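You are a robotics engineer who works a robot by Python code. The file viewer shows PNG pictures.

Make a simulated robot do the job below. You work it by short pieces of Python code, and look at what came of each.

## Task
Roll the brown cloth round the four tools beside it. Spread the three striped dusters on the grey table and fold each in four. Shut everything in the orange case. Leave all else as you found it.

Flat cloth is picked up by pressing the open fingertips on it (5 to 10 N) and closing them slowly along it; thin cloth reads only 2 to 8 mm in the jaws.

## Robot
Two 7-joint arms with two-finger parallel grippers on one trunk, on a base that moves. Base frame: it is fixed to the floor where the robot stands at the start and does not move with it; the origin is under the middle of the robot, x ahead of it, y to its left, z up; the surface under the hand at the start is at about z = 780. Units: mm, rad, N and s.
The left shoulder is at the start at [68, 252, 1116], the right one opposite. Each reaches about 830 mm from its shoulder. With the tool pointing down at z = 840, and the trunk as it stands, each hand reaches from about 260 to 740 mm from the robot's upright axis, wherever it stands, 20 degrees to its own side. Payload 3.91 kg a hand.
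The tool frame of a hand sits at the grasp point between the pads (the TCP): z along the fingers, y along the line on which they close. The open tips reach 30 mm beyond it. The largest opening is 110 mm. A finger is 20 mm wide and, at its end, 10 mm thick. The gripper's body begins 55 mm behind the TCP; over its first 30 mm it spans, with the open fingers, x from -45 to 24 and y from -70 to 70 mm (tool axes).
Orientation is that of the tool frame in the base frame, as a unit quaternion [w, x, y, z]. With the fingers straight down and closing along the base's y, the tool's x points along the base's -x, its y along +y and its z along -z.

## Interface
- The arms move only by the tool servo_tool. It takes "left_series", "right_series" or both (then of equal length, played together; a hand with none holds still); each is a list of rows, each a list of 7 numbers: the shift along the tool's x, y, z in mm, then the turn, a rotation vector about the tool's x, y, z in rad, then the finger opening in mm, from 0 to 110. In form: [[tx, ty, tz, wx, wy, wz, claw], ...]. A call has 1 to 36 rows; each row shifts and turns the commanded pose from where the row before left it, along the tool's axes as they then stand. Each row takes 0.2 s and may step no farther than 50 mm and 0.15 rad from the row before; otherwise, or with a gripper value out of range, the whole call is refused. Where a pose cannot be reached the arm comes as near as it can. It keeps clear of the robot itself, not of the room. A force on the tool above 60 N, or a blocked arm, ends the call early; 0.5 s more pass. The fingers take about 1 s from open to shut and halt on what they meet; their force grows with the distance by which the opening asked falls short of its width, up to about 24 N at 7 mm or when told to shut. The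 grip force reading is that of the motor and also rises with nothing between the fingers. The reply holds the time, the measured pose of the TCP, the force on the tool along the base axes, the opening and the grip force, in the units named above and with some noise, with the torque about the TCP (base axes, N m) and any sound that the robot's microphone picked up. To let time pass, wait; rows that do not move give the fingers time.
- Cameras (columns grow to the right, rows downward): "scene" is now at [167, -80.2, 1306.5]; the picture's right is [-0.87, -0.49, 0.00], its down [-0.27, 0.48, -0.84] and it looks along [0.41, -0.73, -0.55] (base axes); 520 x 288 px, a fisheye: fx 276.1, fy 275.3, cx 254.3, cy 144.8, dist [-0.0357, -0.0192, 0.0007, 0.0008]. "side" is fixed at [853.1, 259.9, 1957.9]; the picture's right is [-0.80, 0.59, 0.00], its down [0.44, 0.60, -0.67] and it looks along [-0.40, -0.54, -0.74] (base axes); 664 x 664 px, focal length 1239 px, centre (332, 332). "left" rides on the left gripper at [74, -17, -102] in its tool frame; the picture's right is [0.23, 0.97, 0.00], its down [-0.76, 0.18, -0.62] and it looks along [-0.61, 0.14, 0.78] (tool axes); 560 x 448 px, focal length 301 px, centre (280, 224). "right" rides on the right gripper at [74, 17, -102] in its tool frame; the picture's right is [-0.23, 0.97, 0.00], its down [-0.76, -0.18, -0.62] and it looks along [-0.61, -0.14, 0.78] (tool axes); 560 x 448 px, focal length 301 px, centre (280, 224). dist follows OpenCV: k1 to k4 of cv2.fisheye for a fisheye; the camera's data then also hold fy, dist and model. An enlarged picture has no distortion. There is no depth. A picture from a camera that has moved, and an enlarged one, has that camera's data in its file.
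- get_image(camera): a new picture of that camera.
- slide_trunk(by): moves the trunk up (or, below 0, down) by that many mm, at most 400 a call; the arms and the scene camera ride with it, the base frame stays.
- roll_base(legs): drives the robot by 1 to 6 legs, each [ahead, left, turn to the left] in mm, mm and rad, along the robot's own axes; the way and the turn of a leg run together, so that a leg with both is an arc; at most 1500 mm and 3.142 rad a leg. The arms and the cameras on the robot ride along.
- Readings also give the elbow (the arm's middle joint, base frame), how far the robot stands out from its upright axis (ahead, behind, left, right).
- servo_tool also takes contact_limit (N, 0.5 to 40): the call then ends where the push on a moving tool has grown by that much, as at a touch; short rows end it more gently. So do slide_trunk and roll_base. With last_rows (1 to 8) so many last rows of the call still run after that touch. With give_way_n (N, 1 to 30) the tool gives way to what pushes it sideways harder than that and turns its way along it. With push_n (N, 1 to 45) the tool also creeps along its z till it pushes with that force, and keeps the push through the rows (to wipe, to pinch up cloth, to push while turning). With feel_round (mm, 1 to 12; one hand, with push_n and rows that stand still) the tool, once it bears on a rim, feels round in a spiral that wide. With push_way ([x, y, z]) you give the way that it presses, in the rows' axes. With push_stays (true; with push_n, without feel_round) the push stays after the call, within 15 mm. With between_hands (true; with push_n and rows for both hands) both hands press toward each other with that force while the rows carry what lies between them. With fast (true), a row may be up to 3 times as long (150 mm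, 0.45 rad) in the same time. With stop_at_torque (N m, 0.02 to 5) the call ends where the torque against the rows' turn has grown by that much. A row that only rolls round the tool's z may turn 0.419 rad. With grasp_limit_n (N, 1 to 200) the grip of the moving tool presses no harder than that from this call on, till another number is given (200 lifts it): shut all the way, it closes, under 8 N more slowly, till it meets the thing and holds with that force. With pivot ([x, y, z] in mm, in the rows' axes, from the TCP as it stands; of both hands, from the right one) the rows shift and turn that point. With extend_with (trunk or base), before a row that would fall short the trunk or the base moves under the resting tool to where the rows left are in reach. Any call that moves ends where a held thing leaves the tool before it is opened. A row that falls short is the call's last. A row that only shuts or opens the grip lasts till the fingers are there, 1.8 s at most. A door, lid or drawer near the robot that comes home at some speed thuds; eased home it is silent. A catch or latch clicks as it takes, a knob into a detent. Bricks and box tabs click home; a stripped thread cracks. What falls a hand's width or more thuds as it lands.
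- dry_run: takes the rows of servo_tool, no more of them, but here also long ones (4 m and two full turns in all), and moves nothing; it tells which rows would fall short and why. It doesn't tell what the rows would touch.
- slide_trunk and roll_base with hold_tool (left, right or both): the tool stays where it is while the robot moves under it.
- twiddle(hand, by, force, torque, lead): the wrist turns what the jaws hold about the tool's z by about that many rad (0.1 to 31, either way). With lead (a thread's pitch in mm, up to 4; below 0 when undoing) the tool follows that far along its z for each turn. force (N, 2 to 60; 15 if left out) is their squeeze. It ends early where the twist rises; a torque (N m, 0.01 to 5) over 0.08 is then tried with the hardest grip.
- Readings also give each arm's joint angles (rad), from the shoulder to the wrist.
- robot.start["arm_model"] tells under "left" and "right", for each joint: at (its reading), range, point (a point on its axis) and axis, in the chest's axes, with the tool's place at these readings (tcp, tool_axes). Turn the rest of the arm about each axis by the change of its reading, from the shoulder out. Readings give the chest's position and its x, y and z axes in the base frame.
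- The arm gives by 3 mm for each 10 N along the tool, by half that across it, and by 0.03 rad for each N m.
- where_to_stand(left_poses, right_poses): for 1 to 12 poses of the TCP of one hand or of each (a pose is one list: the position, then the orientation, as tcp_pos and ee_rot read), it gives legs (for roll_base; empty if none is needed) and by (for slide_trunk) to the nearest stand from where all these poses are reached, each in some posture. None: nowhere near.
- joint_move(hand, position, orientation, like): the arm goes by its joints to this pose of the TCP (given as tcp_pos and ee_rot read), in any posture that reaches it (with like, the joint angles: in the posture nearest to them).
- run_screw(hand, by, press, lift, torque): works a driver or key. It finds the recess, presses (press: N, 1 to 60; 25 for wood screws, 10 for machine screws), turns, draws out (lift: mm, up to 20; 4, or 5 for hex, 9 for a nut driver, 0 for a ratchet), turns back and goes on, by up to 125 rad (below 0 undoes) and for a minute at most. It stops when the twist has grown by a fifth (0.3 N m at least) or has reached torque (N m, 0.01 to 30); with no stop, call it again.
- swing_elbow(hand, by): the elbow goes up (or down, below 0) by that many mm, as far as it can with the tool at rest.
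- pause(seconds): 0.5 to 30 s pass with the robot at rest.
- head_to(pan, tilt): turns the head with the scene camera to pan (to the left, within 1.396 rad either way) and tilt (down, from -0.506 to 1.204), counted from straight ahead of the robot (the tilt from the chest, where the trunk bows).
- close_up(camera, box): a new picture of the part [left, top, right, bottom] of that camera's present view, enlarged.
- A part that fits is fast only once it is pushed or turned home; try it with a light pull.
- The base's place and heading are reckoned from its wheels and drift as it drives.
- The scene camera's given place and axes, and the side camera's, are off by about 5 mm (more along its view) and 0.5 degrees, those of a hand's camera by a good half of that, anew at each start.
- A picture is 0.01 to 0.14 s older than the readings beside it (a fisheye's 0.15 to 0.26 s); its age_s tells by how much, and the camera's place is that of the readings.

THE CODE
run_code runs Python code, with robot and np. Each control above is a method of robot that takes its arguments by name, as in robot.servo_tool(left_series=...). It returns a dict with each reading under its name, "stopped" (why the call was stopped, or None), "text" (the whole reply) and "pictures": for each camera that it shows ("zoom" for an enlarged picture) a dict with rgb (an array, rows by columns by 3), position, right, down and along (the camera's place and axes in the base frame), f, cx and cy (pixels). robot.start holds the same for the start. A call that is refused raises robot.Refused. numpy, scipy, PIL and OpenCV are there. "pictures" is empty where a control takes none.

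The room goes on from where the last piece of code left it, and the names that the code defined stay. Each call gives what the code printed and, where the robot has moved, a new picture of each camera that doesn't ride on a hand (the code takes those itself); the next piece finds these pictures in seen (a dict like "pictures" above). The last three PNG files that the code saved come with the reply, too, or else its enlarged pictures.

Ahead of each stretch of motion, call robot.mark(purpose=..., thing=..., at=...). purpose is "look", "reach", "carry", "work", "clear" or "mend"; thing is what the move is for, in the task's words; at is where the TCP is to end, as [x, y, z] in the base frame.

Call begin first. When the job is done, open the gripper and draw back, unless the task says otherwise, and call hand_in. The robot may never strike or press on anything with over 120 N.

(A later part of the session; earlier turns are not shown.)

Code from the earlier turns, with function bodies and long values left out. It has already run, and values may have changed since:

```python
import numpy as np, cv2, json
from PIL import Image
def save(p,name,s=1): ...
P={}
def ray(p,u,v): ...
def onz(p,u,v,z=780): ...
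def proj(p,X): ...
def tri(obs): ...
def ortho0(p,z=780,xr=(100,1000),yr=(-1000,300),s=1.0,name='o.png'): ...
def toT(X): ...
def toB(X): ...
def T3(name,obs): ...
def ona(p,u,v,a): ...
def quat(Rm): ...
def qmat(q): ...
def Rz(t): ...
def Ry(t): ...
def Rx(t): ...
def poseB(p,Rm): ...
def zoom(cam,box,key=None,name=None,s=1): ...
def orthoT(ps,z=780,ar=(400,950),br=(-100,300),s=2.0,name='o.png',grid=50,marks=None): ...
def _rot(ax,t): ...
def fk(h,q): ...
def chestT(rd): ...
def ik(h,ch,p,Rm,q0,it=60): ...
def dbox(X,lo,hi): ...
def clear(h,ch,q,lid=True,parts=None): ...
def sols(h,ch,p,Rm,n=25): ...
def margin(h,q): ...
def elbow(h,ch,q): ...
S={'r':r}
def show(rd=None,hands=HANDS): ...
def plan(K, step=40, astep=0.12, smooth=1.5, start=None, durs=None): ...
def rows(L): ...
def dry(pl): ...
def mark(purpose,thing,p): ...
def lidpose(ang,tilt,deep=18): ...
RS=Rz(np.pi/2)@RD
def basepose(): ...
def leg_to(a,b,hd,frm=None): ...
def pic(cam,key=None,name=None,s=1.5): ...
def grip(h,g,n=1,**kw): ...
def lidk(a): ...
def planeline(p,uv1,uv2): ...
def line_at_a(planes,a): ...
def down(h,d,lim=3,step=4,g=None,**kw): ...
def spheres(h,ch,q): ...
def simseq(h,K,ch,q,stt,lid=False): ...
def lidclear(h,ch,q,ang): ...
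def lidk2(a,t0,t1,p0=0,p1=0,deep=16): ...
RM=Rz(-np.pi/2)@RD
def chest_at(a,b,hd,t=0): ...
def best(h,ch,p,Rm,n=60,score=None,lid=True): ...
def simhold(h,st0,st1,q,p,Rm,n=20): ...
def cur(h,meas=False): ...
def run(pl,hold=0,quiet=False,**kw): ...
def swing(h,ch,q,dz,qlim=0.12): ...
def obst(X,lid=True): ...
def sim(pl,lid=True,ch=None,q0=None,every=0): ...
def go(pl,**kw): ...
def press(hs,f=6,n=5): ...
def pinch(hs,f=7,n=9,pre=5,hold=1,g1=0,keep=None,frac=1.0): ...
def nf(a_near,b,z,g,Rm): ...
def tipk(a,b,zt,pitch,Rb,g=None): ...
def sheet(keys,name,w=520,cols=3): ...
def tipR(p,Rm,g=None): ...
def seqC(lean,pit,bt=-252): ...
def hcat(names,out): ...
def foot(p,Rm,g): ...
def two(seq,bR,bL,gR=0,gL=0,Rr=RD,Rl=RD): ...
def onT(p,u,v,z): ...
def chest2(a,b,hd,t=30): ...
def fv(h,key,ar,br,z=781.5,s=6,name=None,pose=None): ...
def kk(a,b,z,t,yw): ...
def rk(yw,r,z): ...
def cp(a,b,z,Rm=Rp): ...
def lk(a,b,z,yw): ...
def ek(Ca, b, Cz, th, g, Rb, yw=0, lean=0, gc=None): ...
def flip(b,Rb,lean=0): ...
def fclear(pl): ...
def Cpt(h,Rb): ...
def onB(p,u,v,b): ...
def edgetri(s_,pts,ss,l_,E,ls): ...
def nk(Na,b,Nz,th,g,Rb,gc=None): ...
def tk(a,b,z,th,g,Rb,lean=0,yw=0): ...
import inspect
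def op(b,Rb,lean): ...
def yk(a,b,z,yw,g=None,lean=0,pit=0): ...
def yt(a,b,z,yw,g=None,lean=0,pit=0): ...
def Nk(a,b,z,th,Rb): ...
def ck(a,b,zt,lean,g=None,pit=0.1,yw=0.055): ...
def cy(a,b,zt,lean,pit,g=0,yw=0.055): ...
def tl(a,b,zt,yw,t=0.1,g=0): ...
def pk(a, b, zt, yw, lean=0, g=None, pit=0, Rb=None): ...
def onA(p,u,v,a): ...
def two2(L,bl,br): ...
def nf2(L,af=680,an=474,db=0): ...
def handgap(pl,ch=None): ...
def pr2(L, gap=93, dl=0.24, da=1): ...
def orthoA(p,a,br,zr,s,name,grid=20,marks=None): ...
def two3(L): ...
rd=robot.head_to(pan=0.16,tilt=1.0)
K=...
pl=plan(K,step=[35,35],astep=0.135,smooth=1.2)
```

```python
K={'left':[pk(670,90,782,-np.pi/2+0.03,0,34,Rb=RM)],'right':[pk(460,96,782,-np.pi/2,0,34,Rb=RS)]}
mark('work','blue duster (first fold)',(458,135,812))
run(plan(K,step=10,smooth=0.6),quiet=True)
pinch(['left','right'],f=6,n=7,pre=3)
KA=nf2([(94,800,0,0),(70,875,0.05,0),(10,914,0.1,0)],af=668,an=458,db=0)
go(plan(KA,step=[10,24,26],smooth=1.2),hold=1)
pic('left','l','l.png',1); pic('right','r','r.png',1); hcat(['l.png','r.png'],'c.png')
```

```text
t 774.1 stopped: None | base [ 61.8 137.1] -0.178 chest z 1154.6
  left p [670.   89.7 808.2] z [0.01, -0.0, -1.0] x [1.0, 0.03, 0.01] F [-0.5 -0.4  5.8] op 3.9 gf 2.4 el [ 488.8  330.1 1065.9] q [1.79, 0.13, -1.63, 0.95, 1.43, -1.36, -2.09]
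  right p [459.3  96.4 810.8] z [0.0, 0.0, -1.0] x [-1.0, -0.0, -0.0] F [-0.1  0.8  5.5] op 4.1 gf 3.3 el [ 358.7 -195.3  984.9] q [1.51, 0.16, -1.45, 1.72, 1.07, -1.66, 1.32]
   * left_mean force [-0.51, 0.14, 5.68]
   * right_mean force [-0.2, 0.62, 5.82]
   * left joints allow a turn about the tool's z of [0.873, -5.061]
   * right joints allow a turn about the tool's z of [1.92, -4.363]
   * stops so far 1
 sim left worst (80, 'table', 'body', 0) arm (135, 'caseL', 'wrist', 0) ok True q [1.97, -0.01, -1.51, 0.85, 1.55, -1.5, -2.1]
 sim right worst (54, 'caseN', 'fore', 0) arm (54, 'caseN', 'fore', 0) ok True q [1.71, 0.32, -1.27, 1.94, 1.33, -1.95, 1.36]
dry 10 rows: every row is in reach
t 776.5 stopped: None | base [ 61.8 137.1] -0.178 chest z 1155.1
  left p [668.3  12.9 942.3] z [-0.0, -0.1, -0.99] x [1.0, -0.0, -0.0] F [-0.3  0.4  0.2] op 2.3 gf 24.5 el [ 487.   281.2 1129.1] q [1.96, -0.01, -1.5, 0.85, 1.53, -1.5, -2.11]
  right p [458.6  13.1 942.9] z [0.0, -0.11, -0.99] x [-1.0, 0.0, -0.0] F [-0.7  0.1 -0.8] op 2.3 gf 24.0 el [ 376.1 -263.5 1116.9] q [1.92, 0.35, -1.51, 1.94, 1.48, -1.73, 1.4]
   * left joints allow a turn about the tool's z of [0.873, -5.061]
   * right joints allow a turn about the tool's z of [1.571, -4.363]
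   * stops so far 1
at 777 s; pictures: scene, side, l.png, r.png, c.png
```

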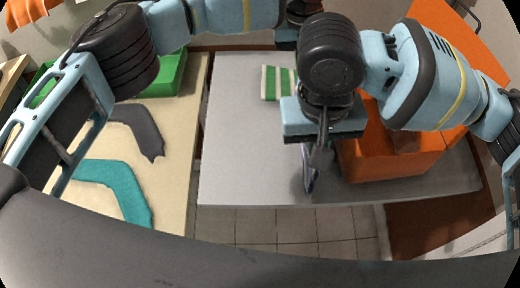

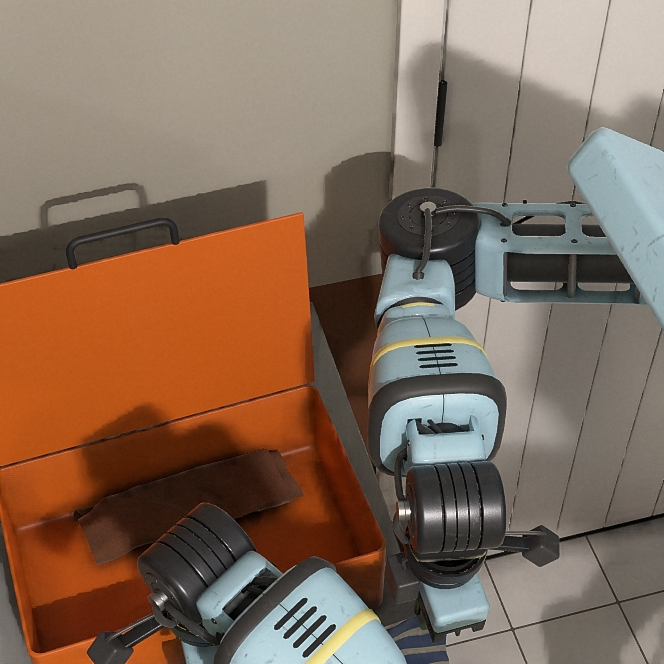

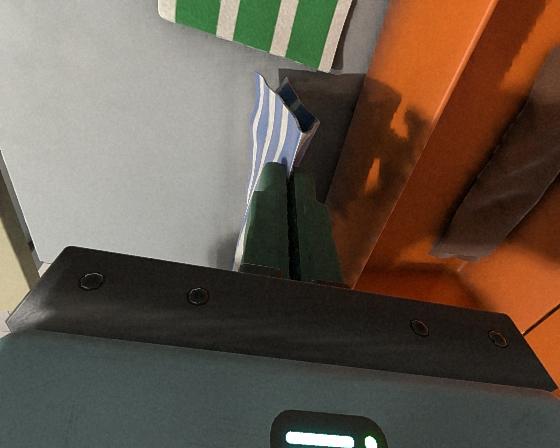

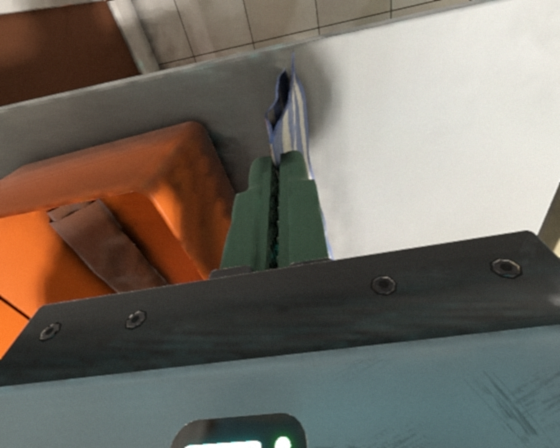

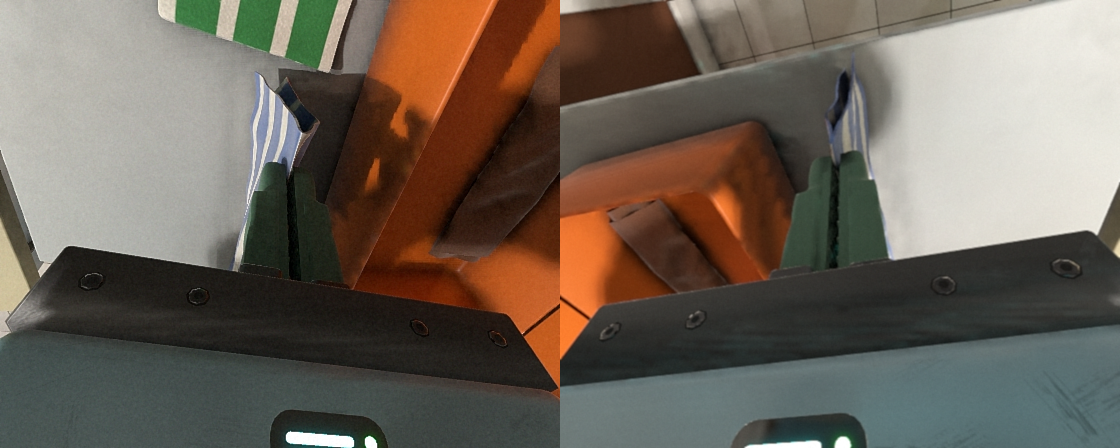

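```python
show()
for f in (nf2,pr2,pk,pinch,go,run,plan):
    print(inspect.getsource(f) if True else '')
```

```text
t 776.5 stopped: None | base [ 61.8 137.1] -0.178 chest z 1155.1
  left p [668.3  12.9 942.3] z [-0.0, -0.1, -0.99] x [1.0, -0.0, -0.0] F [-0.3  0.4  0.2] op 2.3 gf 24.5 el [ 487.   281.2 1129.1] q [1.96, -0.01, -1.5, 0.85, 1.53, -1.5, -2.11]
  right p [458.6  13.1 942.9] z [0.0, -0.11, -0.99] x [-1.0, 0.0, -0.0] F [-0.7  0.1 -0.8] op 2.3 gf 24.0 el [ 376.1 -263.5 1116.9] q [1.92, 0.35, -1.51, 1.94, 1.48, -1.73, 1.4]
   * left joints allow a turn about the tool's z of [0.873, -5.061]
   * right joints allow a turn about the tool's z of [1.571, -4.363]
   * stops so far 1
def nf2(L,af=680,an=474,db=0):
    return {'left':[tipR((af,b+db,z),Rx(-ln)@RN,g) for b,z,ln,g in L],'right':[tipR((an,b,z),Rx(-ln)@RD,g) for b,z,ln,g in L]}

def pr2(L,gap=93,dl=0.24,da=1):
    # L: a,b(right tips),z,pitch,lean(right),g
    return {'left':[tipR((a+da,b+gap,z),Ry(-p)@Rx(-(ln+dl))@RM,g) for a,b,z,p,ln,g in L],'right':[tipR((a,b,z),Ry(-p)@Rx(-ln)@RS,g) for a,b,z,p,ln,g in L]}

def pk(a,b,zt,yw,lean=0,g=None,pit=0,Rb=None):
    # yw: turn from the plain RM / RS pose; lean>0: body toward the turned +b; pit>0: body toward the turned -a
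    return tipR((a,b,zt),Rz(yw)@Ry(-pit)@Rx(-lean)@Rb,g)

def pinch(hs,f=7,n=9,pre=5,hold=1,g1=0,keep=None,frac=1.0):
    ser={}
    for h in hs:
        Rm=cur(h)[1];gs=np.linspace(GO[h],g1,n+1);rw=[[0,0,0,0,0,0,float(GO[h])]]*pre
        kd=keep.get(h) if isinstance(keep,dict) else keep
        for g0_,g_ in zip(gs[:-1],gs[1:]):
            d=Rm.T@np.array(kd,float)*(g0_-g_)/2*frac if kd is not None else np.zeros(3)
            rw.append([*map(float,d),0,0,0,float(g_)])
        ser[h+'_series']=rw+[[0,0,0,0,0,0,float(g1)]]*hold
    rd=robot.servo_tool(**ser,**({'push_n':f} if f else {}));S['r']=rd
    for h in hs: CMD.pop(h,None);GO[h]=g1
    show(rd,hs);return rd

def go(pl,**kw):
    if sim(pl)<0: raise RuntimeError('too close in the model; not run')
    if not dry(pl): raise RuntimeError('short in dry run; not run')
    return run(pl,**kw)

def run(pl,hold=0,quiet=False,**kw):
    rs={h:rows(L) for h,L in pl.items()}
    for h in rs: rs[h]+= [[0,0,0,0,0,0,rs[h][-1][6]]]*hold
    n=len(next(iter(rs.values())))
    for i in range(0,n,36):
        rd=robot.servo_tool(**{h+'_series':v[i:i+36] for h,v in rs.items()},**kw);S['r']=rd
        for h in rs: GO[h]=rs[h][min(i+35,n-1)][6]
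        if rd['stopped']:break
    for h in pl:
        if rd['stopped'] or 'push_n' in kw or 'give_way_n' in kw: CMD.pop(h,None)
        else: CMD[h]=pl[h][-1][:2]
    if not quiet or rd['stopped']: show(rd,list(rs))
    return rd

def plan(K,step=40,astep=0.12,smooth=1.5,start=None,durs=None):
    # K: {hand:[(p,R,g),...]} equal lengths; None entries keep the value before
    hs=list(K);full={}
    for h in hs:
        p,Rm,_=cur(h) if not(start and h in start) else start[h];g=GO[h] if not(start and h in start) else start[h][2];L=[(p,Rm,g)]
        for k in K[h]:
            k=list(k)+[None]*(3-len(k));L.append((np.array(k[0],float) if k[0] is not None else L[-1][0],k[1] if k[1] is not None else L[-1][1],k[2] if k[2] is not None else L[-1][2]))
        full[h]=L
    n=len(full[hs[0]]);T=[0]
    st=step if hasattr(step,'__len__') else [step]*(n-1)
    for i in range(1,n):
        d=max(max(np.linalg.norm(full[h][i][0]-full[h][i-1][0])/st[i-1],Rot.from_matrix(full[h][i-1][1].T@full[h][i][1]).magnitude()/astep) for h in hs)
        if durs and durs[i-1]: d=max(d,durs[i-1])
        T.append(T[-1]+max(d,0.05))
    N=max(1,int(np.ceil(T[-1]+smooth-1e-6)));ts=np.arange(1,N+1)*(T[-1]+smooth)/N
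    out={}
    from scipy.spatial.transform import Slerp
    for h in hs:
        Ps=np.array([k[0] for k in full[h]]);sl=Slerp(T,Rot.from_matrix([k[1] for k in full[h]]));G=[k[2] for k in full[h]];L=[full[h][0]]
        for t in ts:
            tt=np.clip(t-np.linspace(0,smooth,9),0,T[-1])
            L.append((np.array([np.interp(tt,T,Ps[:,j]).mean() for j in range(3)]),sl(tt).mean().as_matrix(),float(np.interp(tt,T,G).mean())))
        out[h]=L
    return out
at 777 s; pictures: none, as the robot has not moved
```

```python
zoom('scene',[150,40,370,220],'sc','sc.png',1)
pic('side','sd','sd.png',1)
pic('right','r','r.png',1)
```

```text
at 778 s; pictures: sc.png, sd.png, r.png
```

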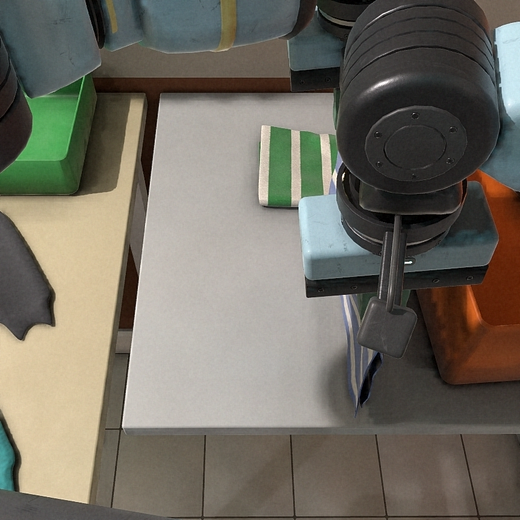

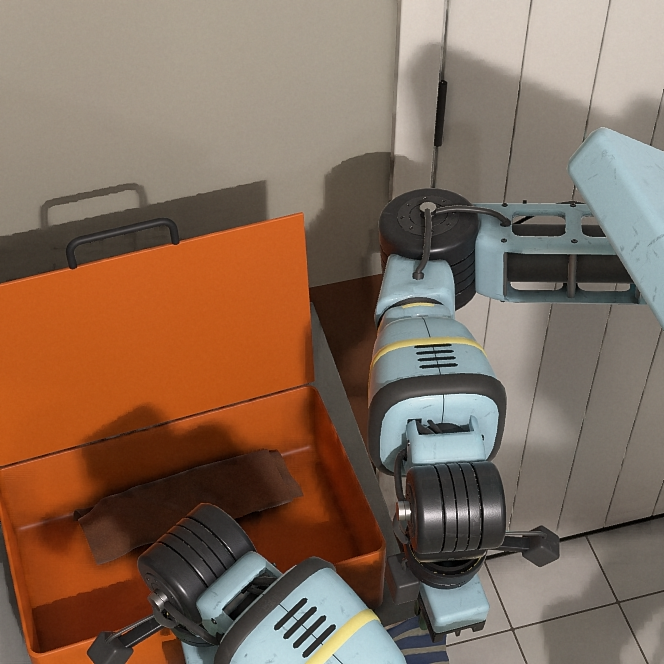

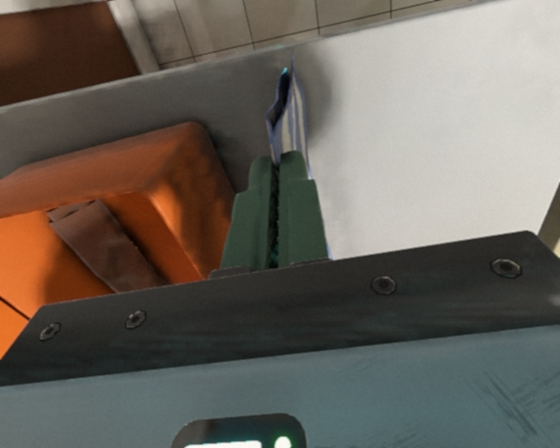

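```python
K=nf2([(-2,898,0.12,0),(30,877,0.22,0),(78,828,0.36,0),(112,798,0.48,0),(120,788,0.5,0)],af=668,an=458,db=0)
pl=plan(K,step=[10,16,24,22,10])
mark('work','blue duster',pl['right'][-1][0])
go(pl)
zoom('scene',[185,80,325,210],'sc','sc.png',1)
pic('right','r','r.png',1);pic('left','l','l.png',1)
```

```text
sim left worst (55, 'table', 'body', 13) arm (143, 'cream', 'fore', 13) ok True q [1.61, 0.5, -1.4, 1.28, 1.56, -1.05, -2.3]
 sim right worst (55, 'table', 'body', 13) arm (64, 'lid', 'elbow', 0) ok True q [1.77, -0.25, -1.82, 1.32, 1.31, -1.83, 1.45]
dry 13 rows: every row is in reach
t 780.4 stopped: None | base [ 61.8 137.1] -0.178 chest z 1155.6
  left p [668.4 135.1 813.9] z [-0.0, -0.48, -0.88] x [1.0, -0.0, -0.0] F [-0.1 -0.3 -1.1] op 2.3 gf 23.8 el [ 469.1  455.1 1030.9] q [1.62, 0.5, -1.4, 1.28, 1.57, -1.05, -2.3]
  right p [457.4 134.1 814.5] z [0.0, -0.48, -0.88] x [-1.0, 0.0, -0.0] F [-0.2 -0.2 -0.7] op 2.3 gf 24.0 el [ 397.8  -62.  1080.1] q [1.84, -0.27, -1.91, 1.33, 1.41, -1.75, 1.48]
   * left joints allow a turn about the tool's z of [0.698, -5.236]
   * right joints allow a turn about the tool's z of [1.571, -1.745]
   * stops so far 1
at 780 s; pictures: scene, side, sc.png, r.png, l.png
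```

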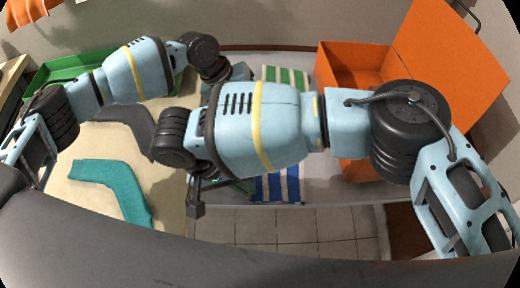

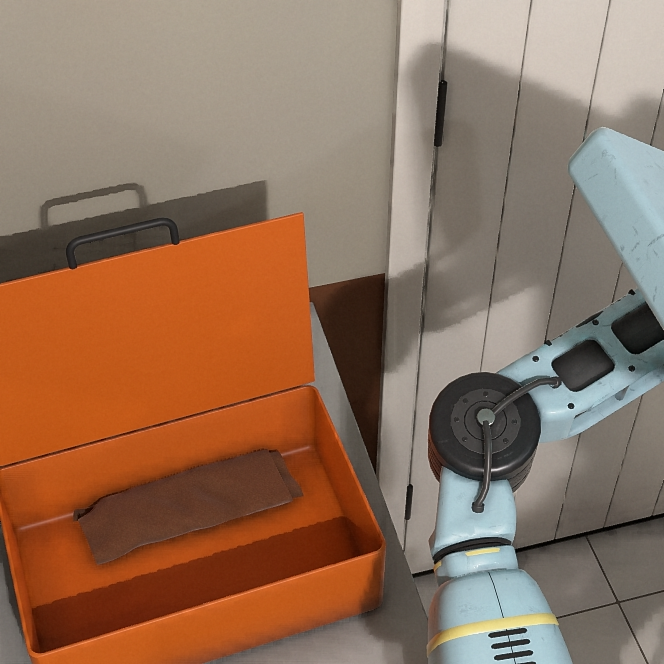

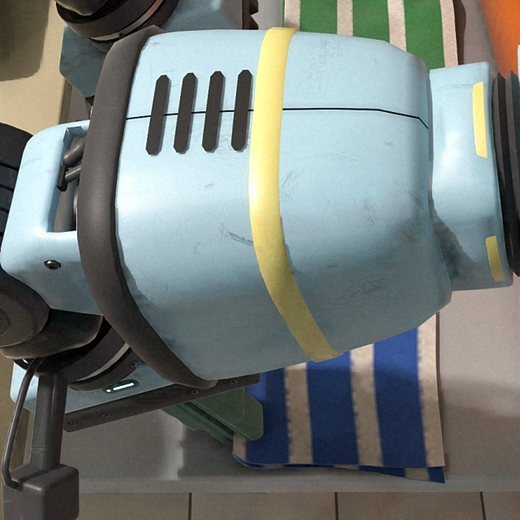

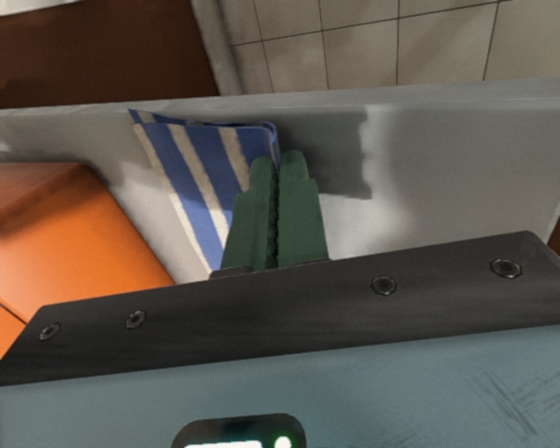

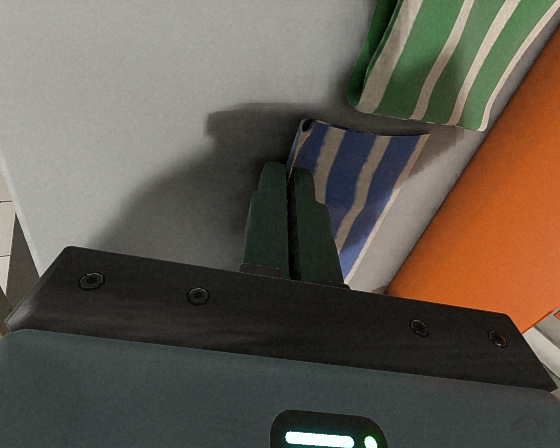

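```python
K=nf2([(117,792,0.5,15),(134,800,0.48,15),(140,822,0.35,22)],af=668,an=458)
pl=plan(K,step=[4,8,16],durs=[3,0,0],smooth=1.0)
mark('clear','blue duster',pl['right'][-1][0])
go(pl,quiet=True)
K={'left':[pk(640,165,835,-0.8,0.15,40,0.1,Rb=RM),pk(563,118,808,0,0.3,44,Rb=RM)],
   'right':[pk(520,55,835,-0.8,0.03,36,Rb=RS),pk(563,21,803,0,0.06,40,Rb=RS)]}
pl=plan(K,step=30,astep=0.14)
print(handgap(pl))
mark('reach','blue duster',pl['right'][-1][0])
go(pl)
zoom('scene',[185,80,325,210],'sc','sc.png',1)
pic('right','r','r.png',1);pic('left','l','l.png',1)
```

```text
sim left worst (55, 'table', 'body', 0) arm (143, 'cream', 'fore', 0) ok True q [1.73, 0.51, -1.45, 1.34, 1.53, -1.2, -2.19]
 sim right worst (56, 'table', 'body', 0) arm (133, 'caseL', 'elbow', 0) ok True q [1.89, -0.21, -1.8, 1.43, 1.44, -1.71, 1.49]
dry 8 rows: every row is in reach
 hand gap (16, 14, 'body', 'body')
16
 sim left worst (102, 'table', 'body', 0) arm (172, 'cream', 'fore', 14) ok True q [1.65, 0.57, -1.47, 1.74, 1.31, -1.23, -0.24]
 sim right worst (33, 'caseL', 'cam', 14) arm (84, 'lid', 'elbow', 8) ok True q [1.89, 0.19, -1.77, 1.41, 1.45, -1.39, -0.5]
dry 14 rows: every row is in reach
t 785.9 stopped: None | base [ 61.8 137.1] -0.178 chest z 1155.4
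  left p [562.9 126.7 837.2] z [-0.0, -0.29, -0.96] x [0.0, 0.96, -0.29] F [-0.5  0.1 -0.4] op 43.0 gf 0.1 el [ 467.8  475.2 1043. ] q [1.66, 0.56, -1.48, 1.74, 1.32, -1.23, -0.24]
  right p [563.5  23.3 832.8] z [-0.0, -0.06, -1.0] x [0.01, -1.0, 0.06] F [-0.6 -0.  -0.6] op 39.3 gf 0.0 el [ 393.7 -211.  1098. ] q [1.89, 0.18, -1.77, 1.41, 1.45, -1.39, -0.5]
   * left joints allow a turn about the tool's z of [2.793, -2.443]
   * right joints allow a turn about the tool's z of [3.491, -2.443]
   * stops so far 1
at 786 s; pictures: scene, side, sc.png, r.png, l.png
```

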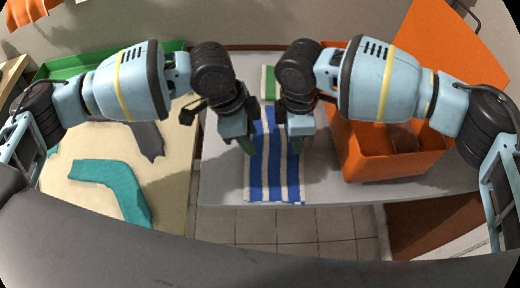

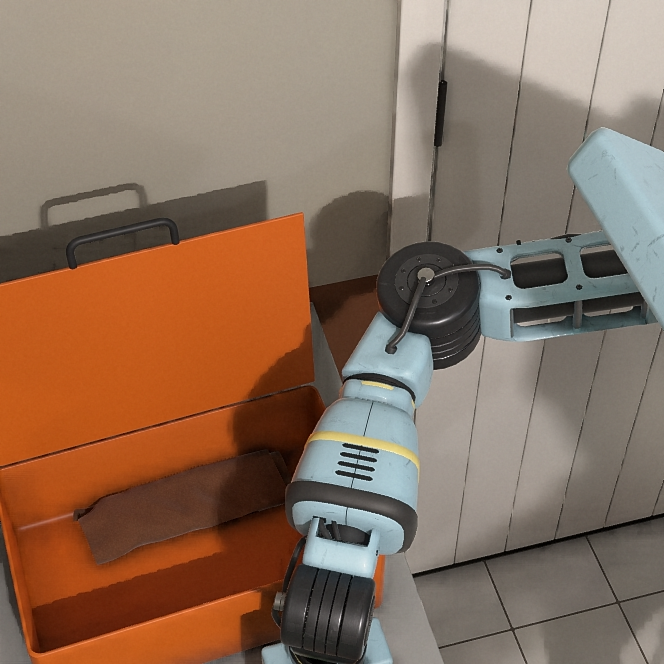

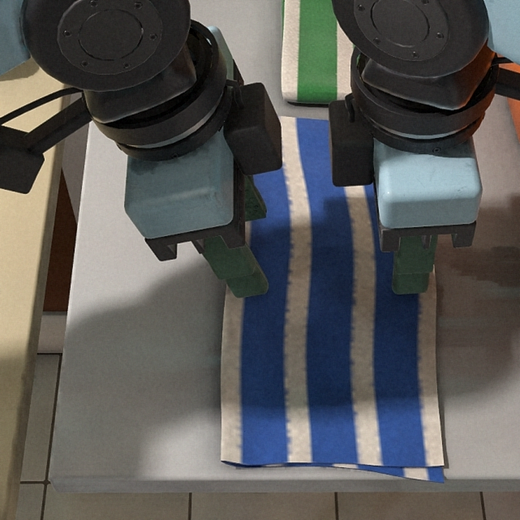

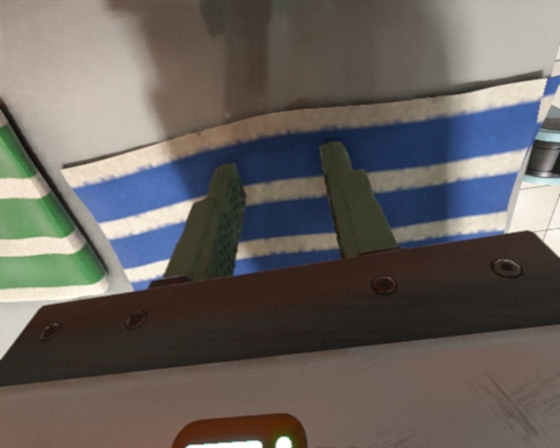

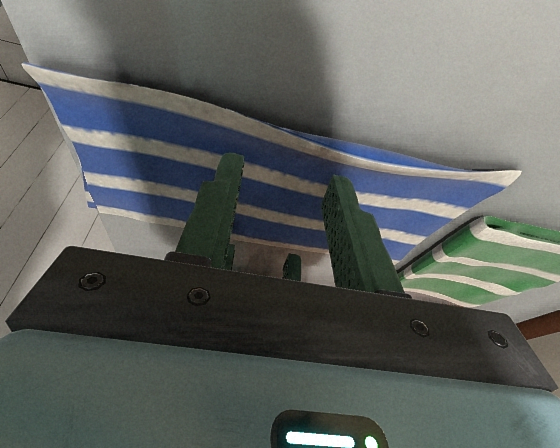

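```python
fv('right','r',(410,720),(-20,160),z=783,s=3,name='o1.png')
fv('left','l',(410,720),(-20,160),z=783,s=3,name='o2.png')
orthoT(P['sc'],z=783,ar=(410,720),br=(-20,160),s=3,name='o3.png',grid=10)
hcat(['o1.png','o2.png','o3.png'],'o.png')
for nm,k,u,v,z in [('R far','r',62,168,783),('R near','r',548,72,783),('L near','l',22,64,785),('L far','l',521,171,785),('sc near-left','sc',221,461,785),('sc near-right top','sc',443,465,783),('sc near-right bottom','sc',444,482,781)]:
    print(nm,onT(P[k],u,v,z))
```

```text
R far [684.2  -2.7 783. ]
R near [432.1   3.9 783. ]
L near [437.8 131.4 785. ]
L far [693.7 136.9 785. ]
sc near-left [439.9 133.1 785. ]
sc near-right top [436.    9.6 783. ]
sc near-right bottom [426.9   9.8 781. ]
at 786 s; pictures: o2.png, o3.png, o.png
```

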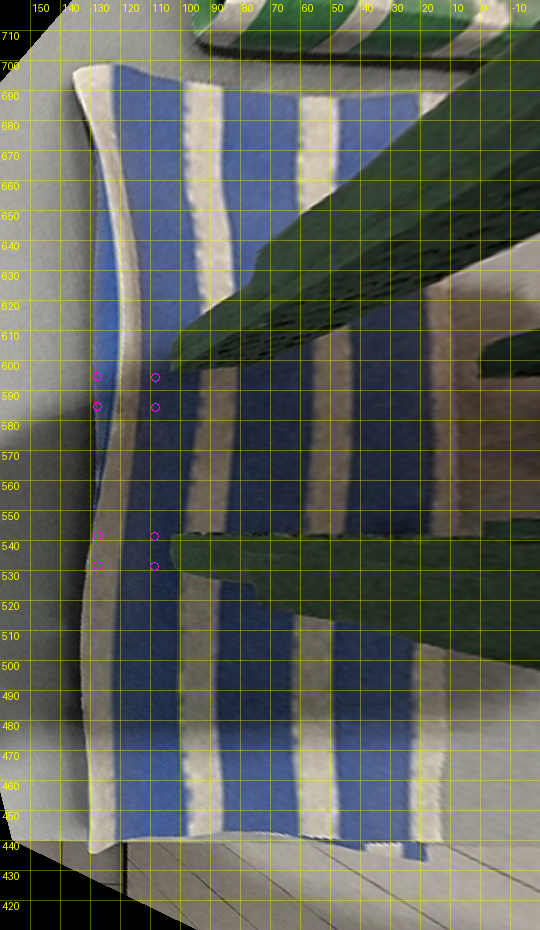

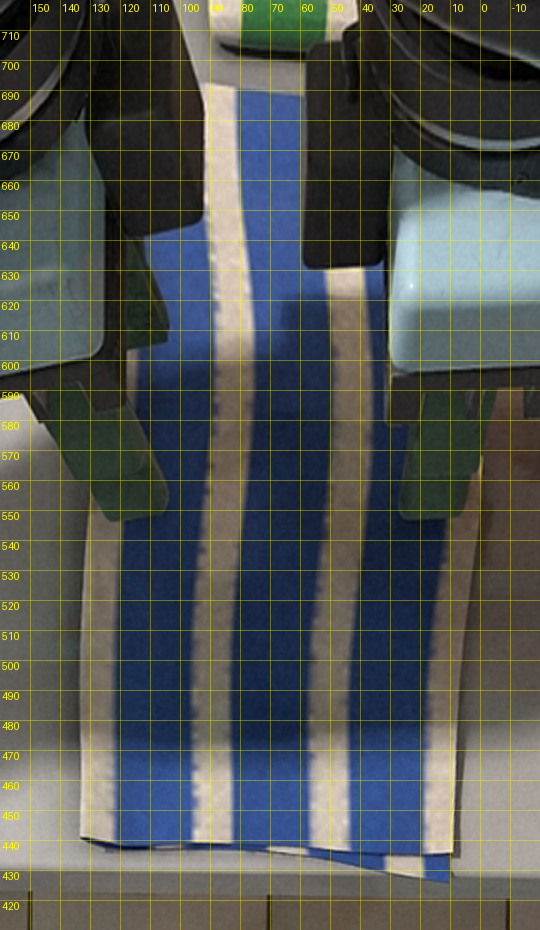

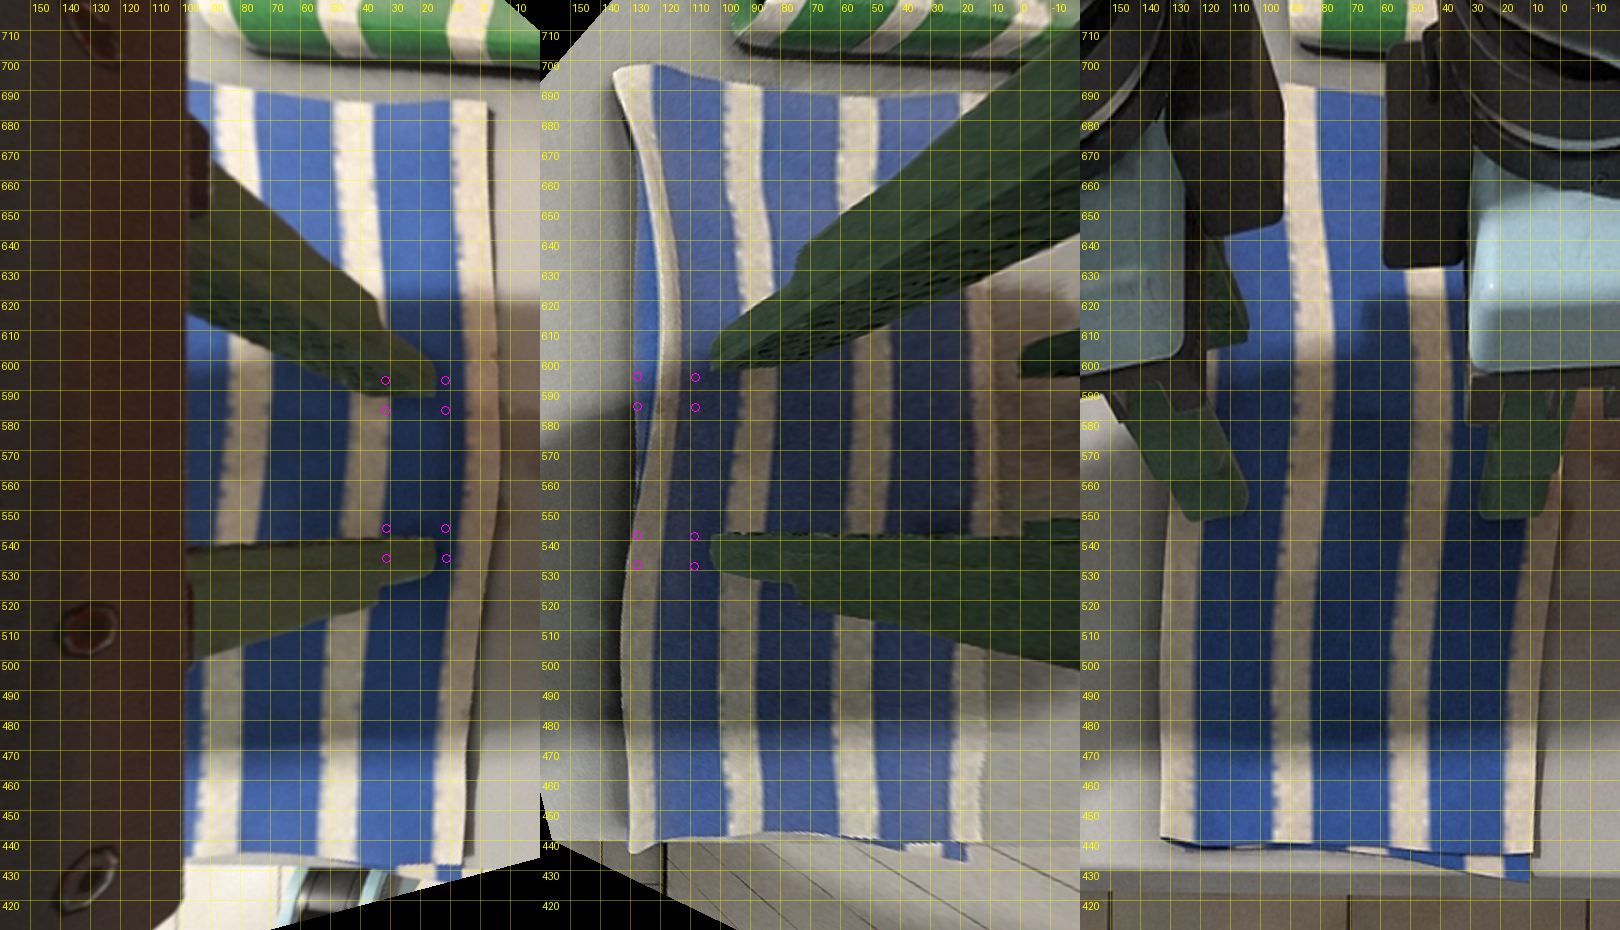

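```python
K={'left':[pk(567,112,789,0,0.3,44,Rb=RM)],'right':[pk(560.5,17,785,0,0.06,42,Rb=RS)]}
pl=plan(K,step=9,smooth=1.0)
print(handgap(pl))
mark('reach','blue duster',pl['right'][-1][0])
go(pl)
mark('work','blue duster',pl['right'][-1][0])
pinch(['left','right'],f=8,n=9,pre=3)
zoom('scene',[185,80,325,210],'sc','sc.png',1)
pic('right','r','r.png',1);pic('left','l','l.png',1)
```

```text
hand gap (14, 4, 'body', 'body')
14
 sim left worst (85, 'table', 'body', 4) arm (157, 'cream', 'fore', 4) ok True q [1.63, 0.54, -1.49, 1.69, 1.3, -1.2, -0.26]
 sim right worst (16, 'caseL', 'cam', 4) arm (68, 'caseL', 'fore', 4) ok True q [1.87, 0.19, -1.79, 1.41, 1.43, -1.36, -0.5]
dry 4 rows: every row is in reach
t 787.2 stopped: None | base [ 61.8 137.1] -0.178 chest z 1156.0
  left p [566.3 121.4 817.6] z [-0.0, -0.3, -0.96] x [0.0, 0.96, -0.3] F [ 0.   0.5 -0.8] op 43.0 gf 0.0 el [ 467.5  467.4 1037. ] q [1.64, 0.54, -1.5, 1.69, 1.31, -1.19, -0.26]
  right p [560.4  18.9 814.3] z [0.01, -0.06, -1.0] x [-0.0, -1.0, 0.06] F [-0.7 -0.1 -0.6] op 42.3 gf 0.0 el [ 390.4 -214.4 1087.9] q [1.86, 0.19, -1.78, 1.41, 1.42, -1.35, -0.49]
   * left joints allow a turn about the tool's z of [2.793, -2.443]
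   * right joints allow a turn about the tool's z of [3.491, -2.443]
   * stops so far 1
t 796.4 stopped: None | base [ 61.7 137. ] -0.178 chest z 1156.0
  left p [566.  116.3 810.8] z [0.0, -0.3, -0.95] x [0.0, 0.95, -0.3] F [-1.6  0.3  8.6] op 8.7 gf 12.3 el [ 467.4  462.1 1032.1] q [1.62, 0.52, -1.5, 1.67, 1.29, -1.18, -0.26]
  right p [559.8  18.9 810.7] z [0.0, -0.05, -1.0] x [-0.0, -1.0, 0.05] F [-0.5 -0.1  8.5] op 2.3 gf 24.7 el [ 389.6 -214.6 1084. ] q [1.85, 0.19, -1.78, 1.4, 1.41, -1.35, -0.5]
   * left_mean force [-0.7, 0.41, 7.75]
   * right_mean force [-0.87, 0.35, 7.69]
   * left joints allow a turn about the tool's z of [2.793, -2.443]
   * right joints allow a turn about the tool's z of [3.491, -2.443]
   * stops so far 1
at 796 s; pictures: scene, side, sc.png, r.png, l.png
```

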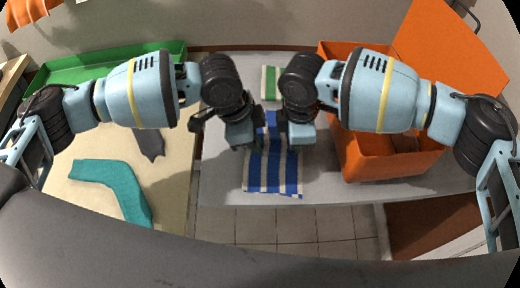

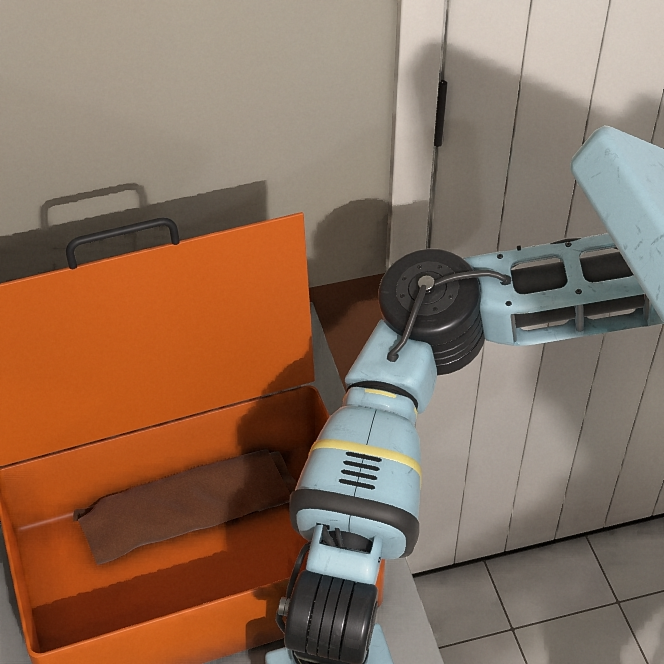

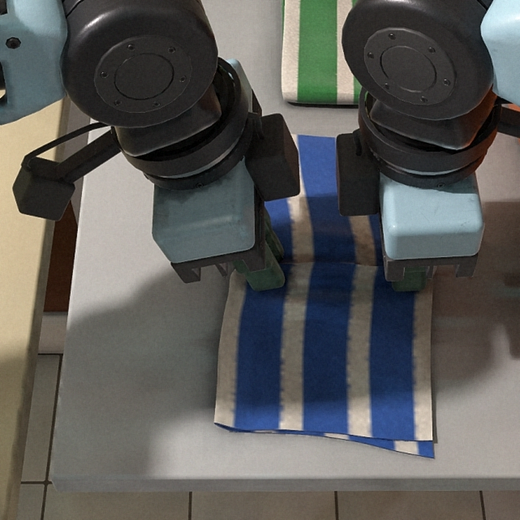

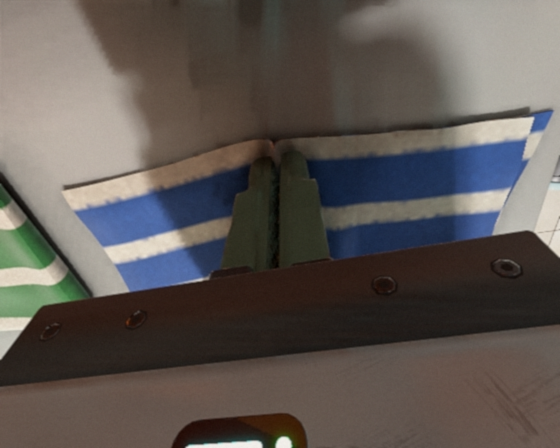

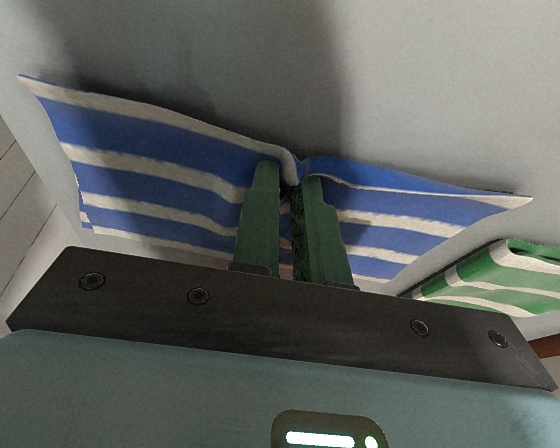

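```python
zoom('right',[215,100,335,196],'zr','zr.png',1)
zoom('left',[230,120,350,216],'zl','zl.png',1)
orthoT(P['sc'],z=783,ar=(410,720),br=(-20,160),s=3,name='o3.png',grid=10)
print(robot.get_image(camera='left').keys())
r=robot.get_image(camera='left');print(r['text'][:600])
```

```text
dict_keys(['stopped', 'text', 'taken', 'pictures'])
taken
at 796 s; pictures: zr.png, zl.png, o3.png
```

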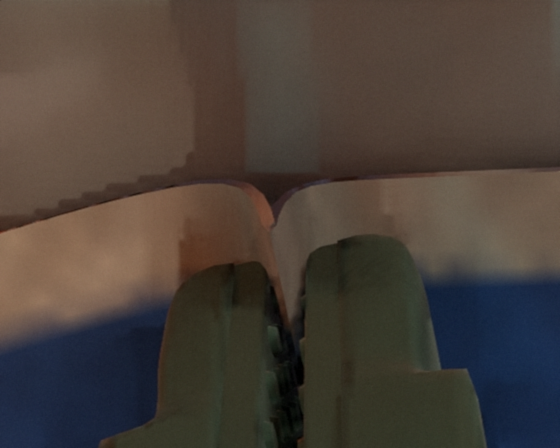

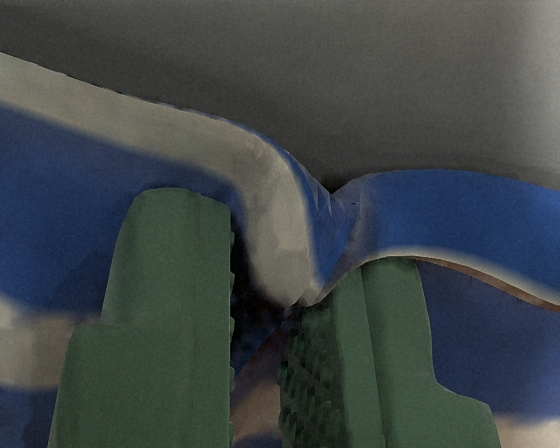

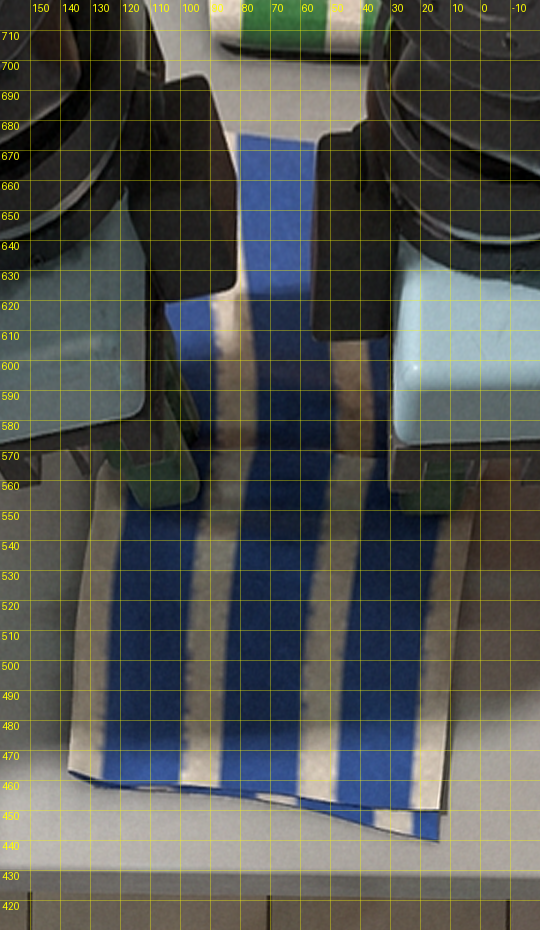

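```python
def prb(L):
    # a,b(right tips),z,pitch,lean right,lean left,da,gap,g
    return {'left':[tipR((a+da,b+gap,z),Ry(-p)@Rx(-ll)@RM,g) for a,b,z,p,lr,ll,da,gap,g in L],'right':[tipR((a,b,z),Ry(-p)@Rx(-lr)@RS,g) for a,b,z,p,lr,ll,da,gap,g in L]}
K=prb([(560,17,795,0,0.06,0.3,6,91,0),(561,22,850,0.05,0.05,0.3,5,91,0),(566,35,916,0.2,0.02,0.28,3,92,0)])
pl=plan(K,step=[6,20,26],smooth=1.0)
print(handgap(pl))
mark('work','blue duster',pl['right'][-1][0])
go(pl)
zoom('scene',[185,80,325,210],'sc','sc.png',1)
pic('right','r','r.png',1);pic('left','l','l.png',1)
```

```text
hand gap (9, 0, 'body', 'body')
9
 sim left worst (75, 'table', 'body', 0) arm (150, 'cream', 'fore', 0) ok True q [1.84, 0.62, -1.43, 1.96, 1.27, -1.36, -0.09]
 sim right worst (10, 'caseL', 'cam', 0) arm (62, 'caseL', 'fore', 0) ok True q [2.06, 0.26, -1.67, 1.66, 1.41, -1.43, -0.33]
dry 10 rows: every row is in reach
t 799.0 stopped: None | base [ 61.8 137.1] -0.178 chest z 1154.8
  left p [563.8 136.3 942.4] z [0.19, -0.27, -0.94] x [0.05, 0.96, -0.27] F [ 0.2 -1.6 -0.5] op 3.5 gf 24.6 el [ 475.3  491.8 1098. ] q [1.84, 0.63, -1.43, 1.96, 1.27, -1.37, -0.09]
  right p [560.2  35.5 943.7] z [0.2, -0.02, -0.98] x [-0.0, -1.0, 0.02] F [-0.8  1.7 -0.8] op 2.3 gf 24.6 el [ 389.6 -237.1 1156.1] q [2.06, 0.26, -1.66, 1.66, 1.4, -1.44, -0.33]
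   * left joints allow a turn about the tool's z of [2.967, -2.618]
   * right joints allow a turn about the tool's z of [3.491, -2.618]
   * stops so far 1
at 800 s; pictures: scene, side, sc.png, r.png, l.png
```

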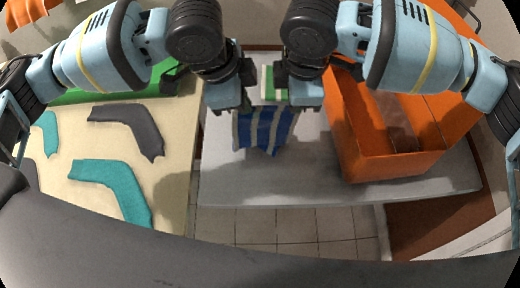

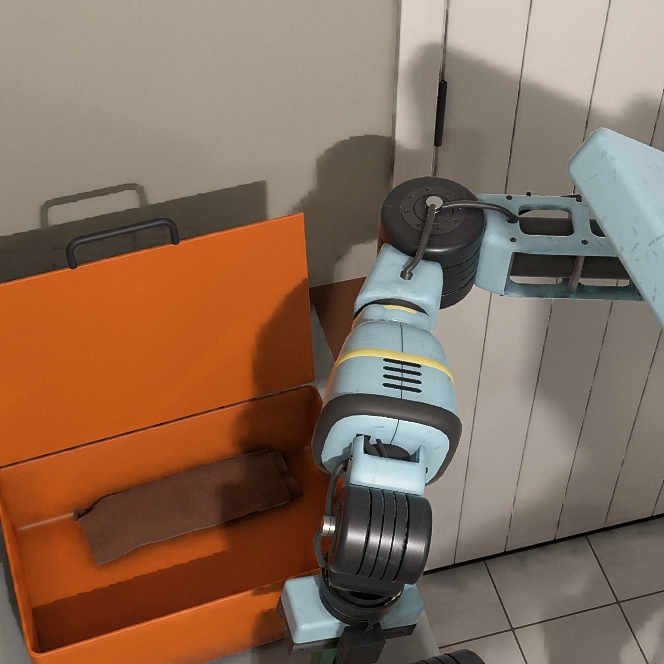

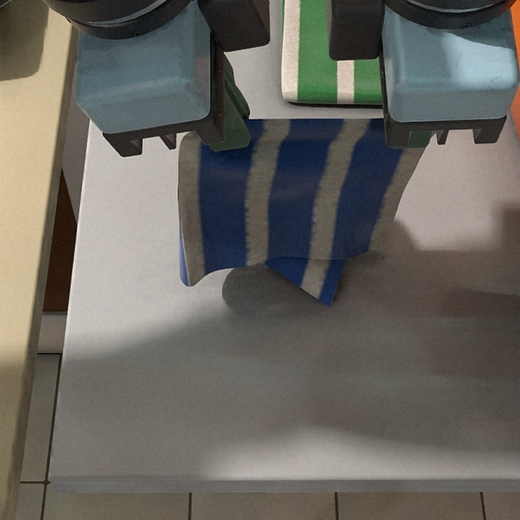

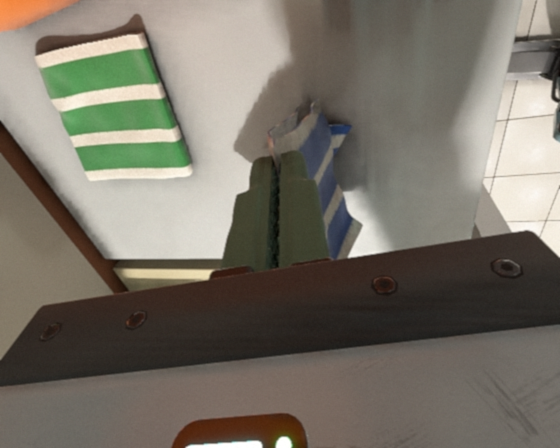

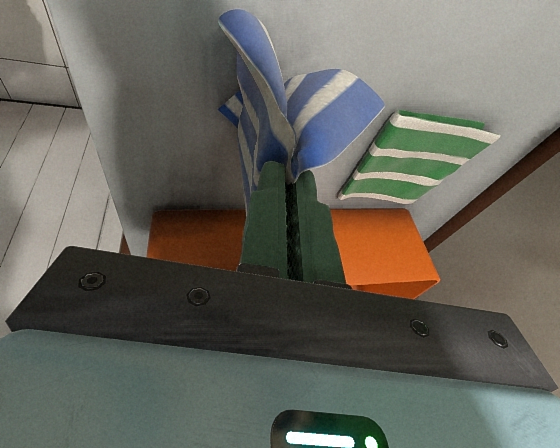

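```python
zoom('left',[180,0,420,192],'zl','zl.png',1.5)
zoom('right',[210,70,410,230],'zr','zr.png',1.5)
zoom('scene',[225,95,305,165],'sc','sc.png',1.5)
```

```text
at 800 s; pictures: zl.png, zr.png, sc.png
```

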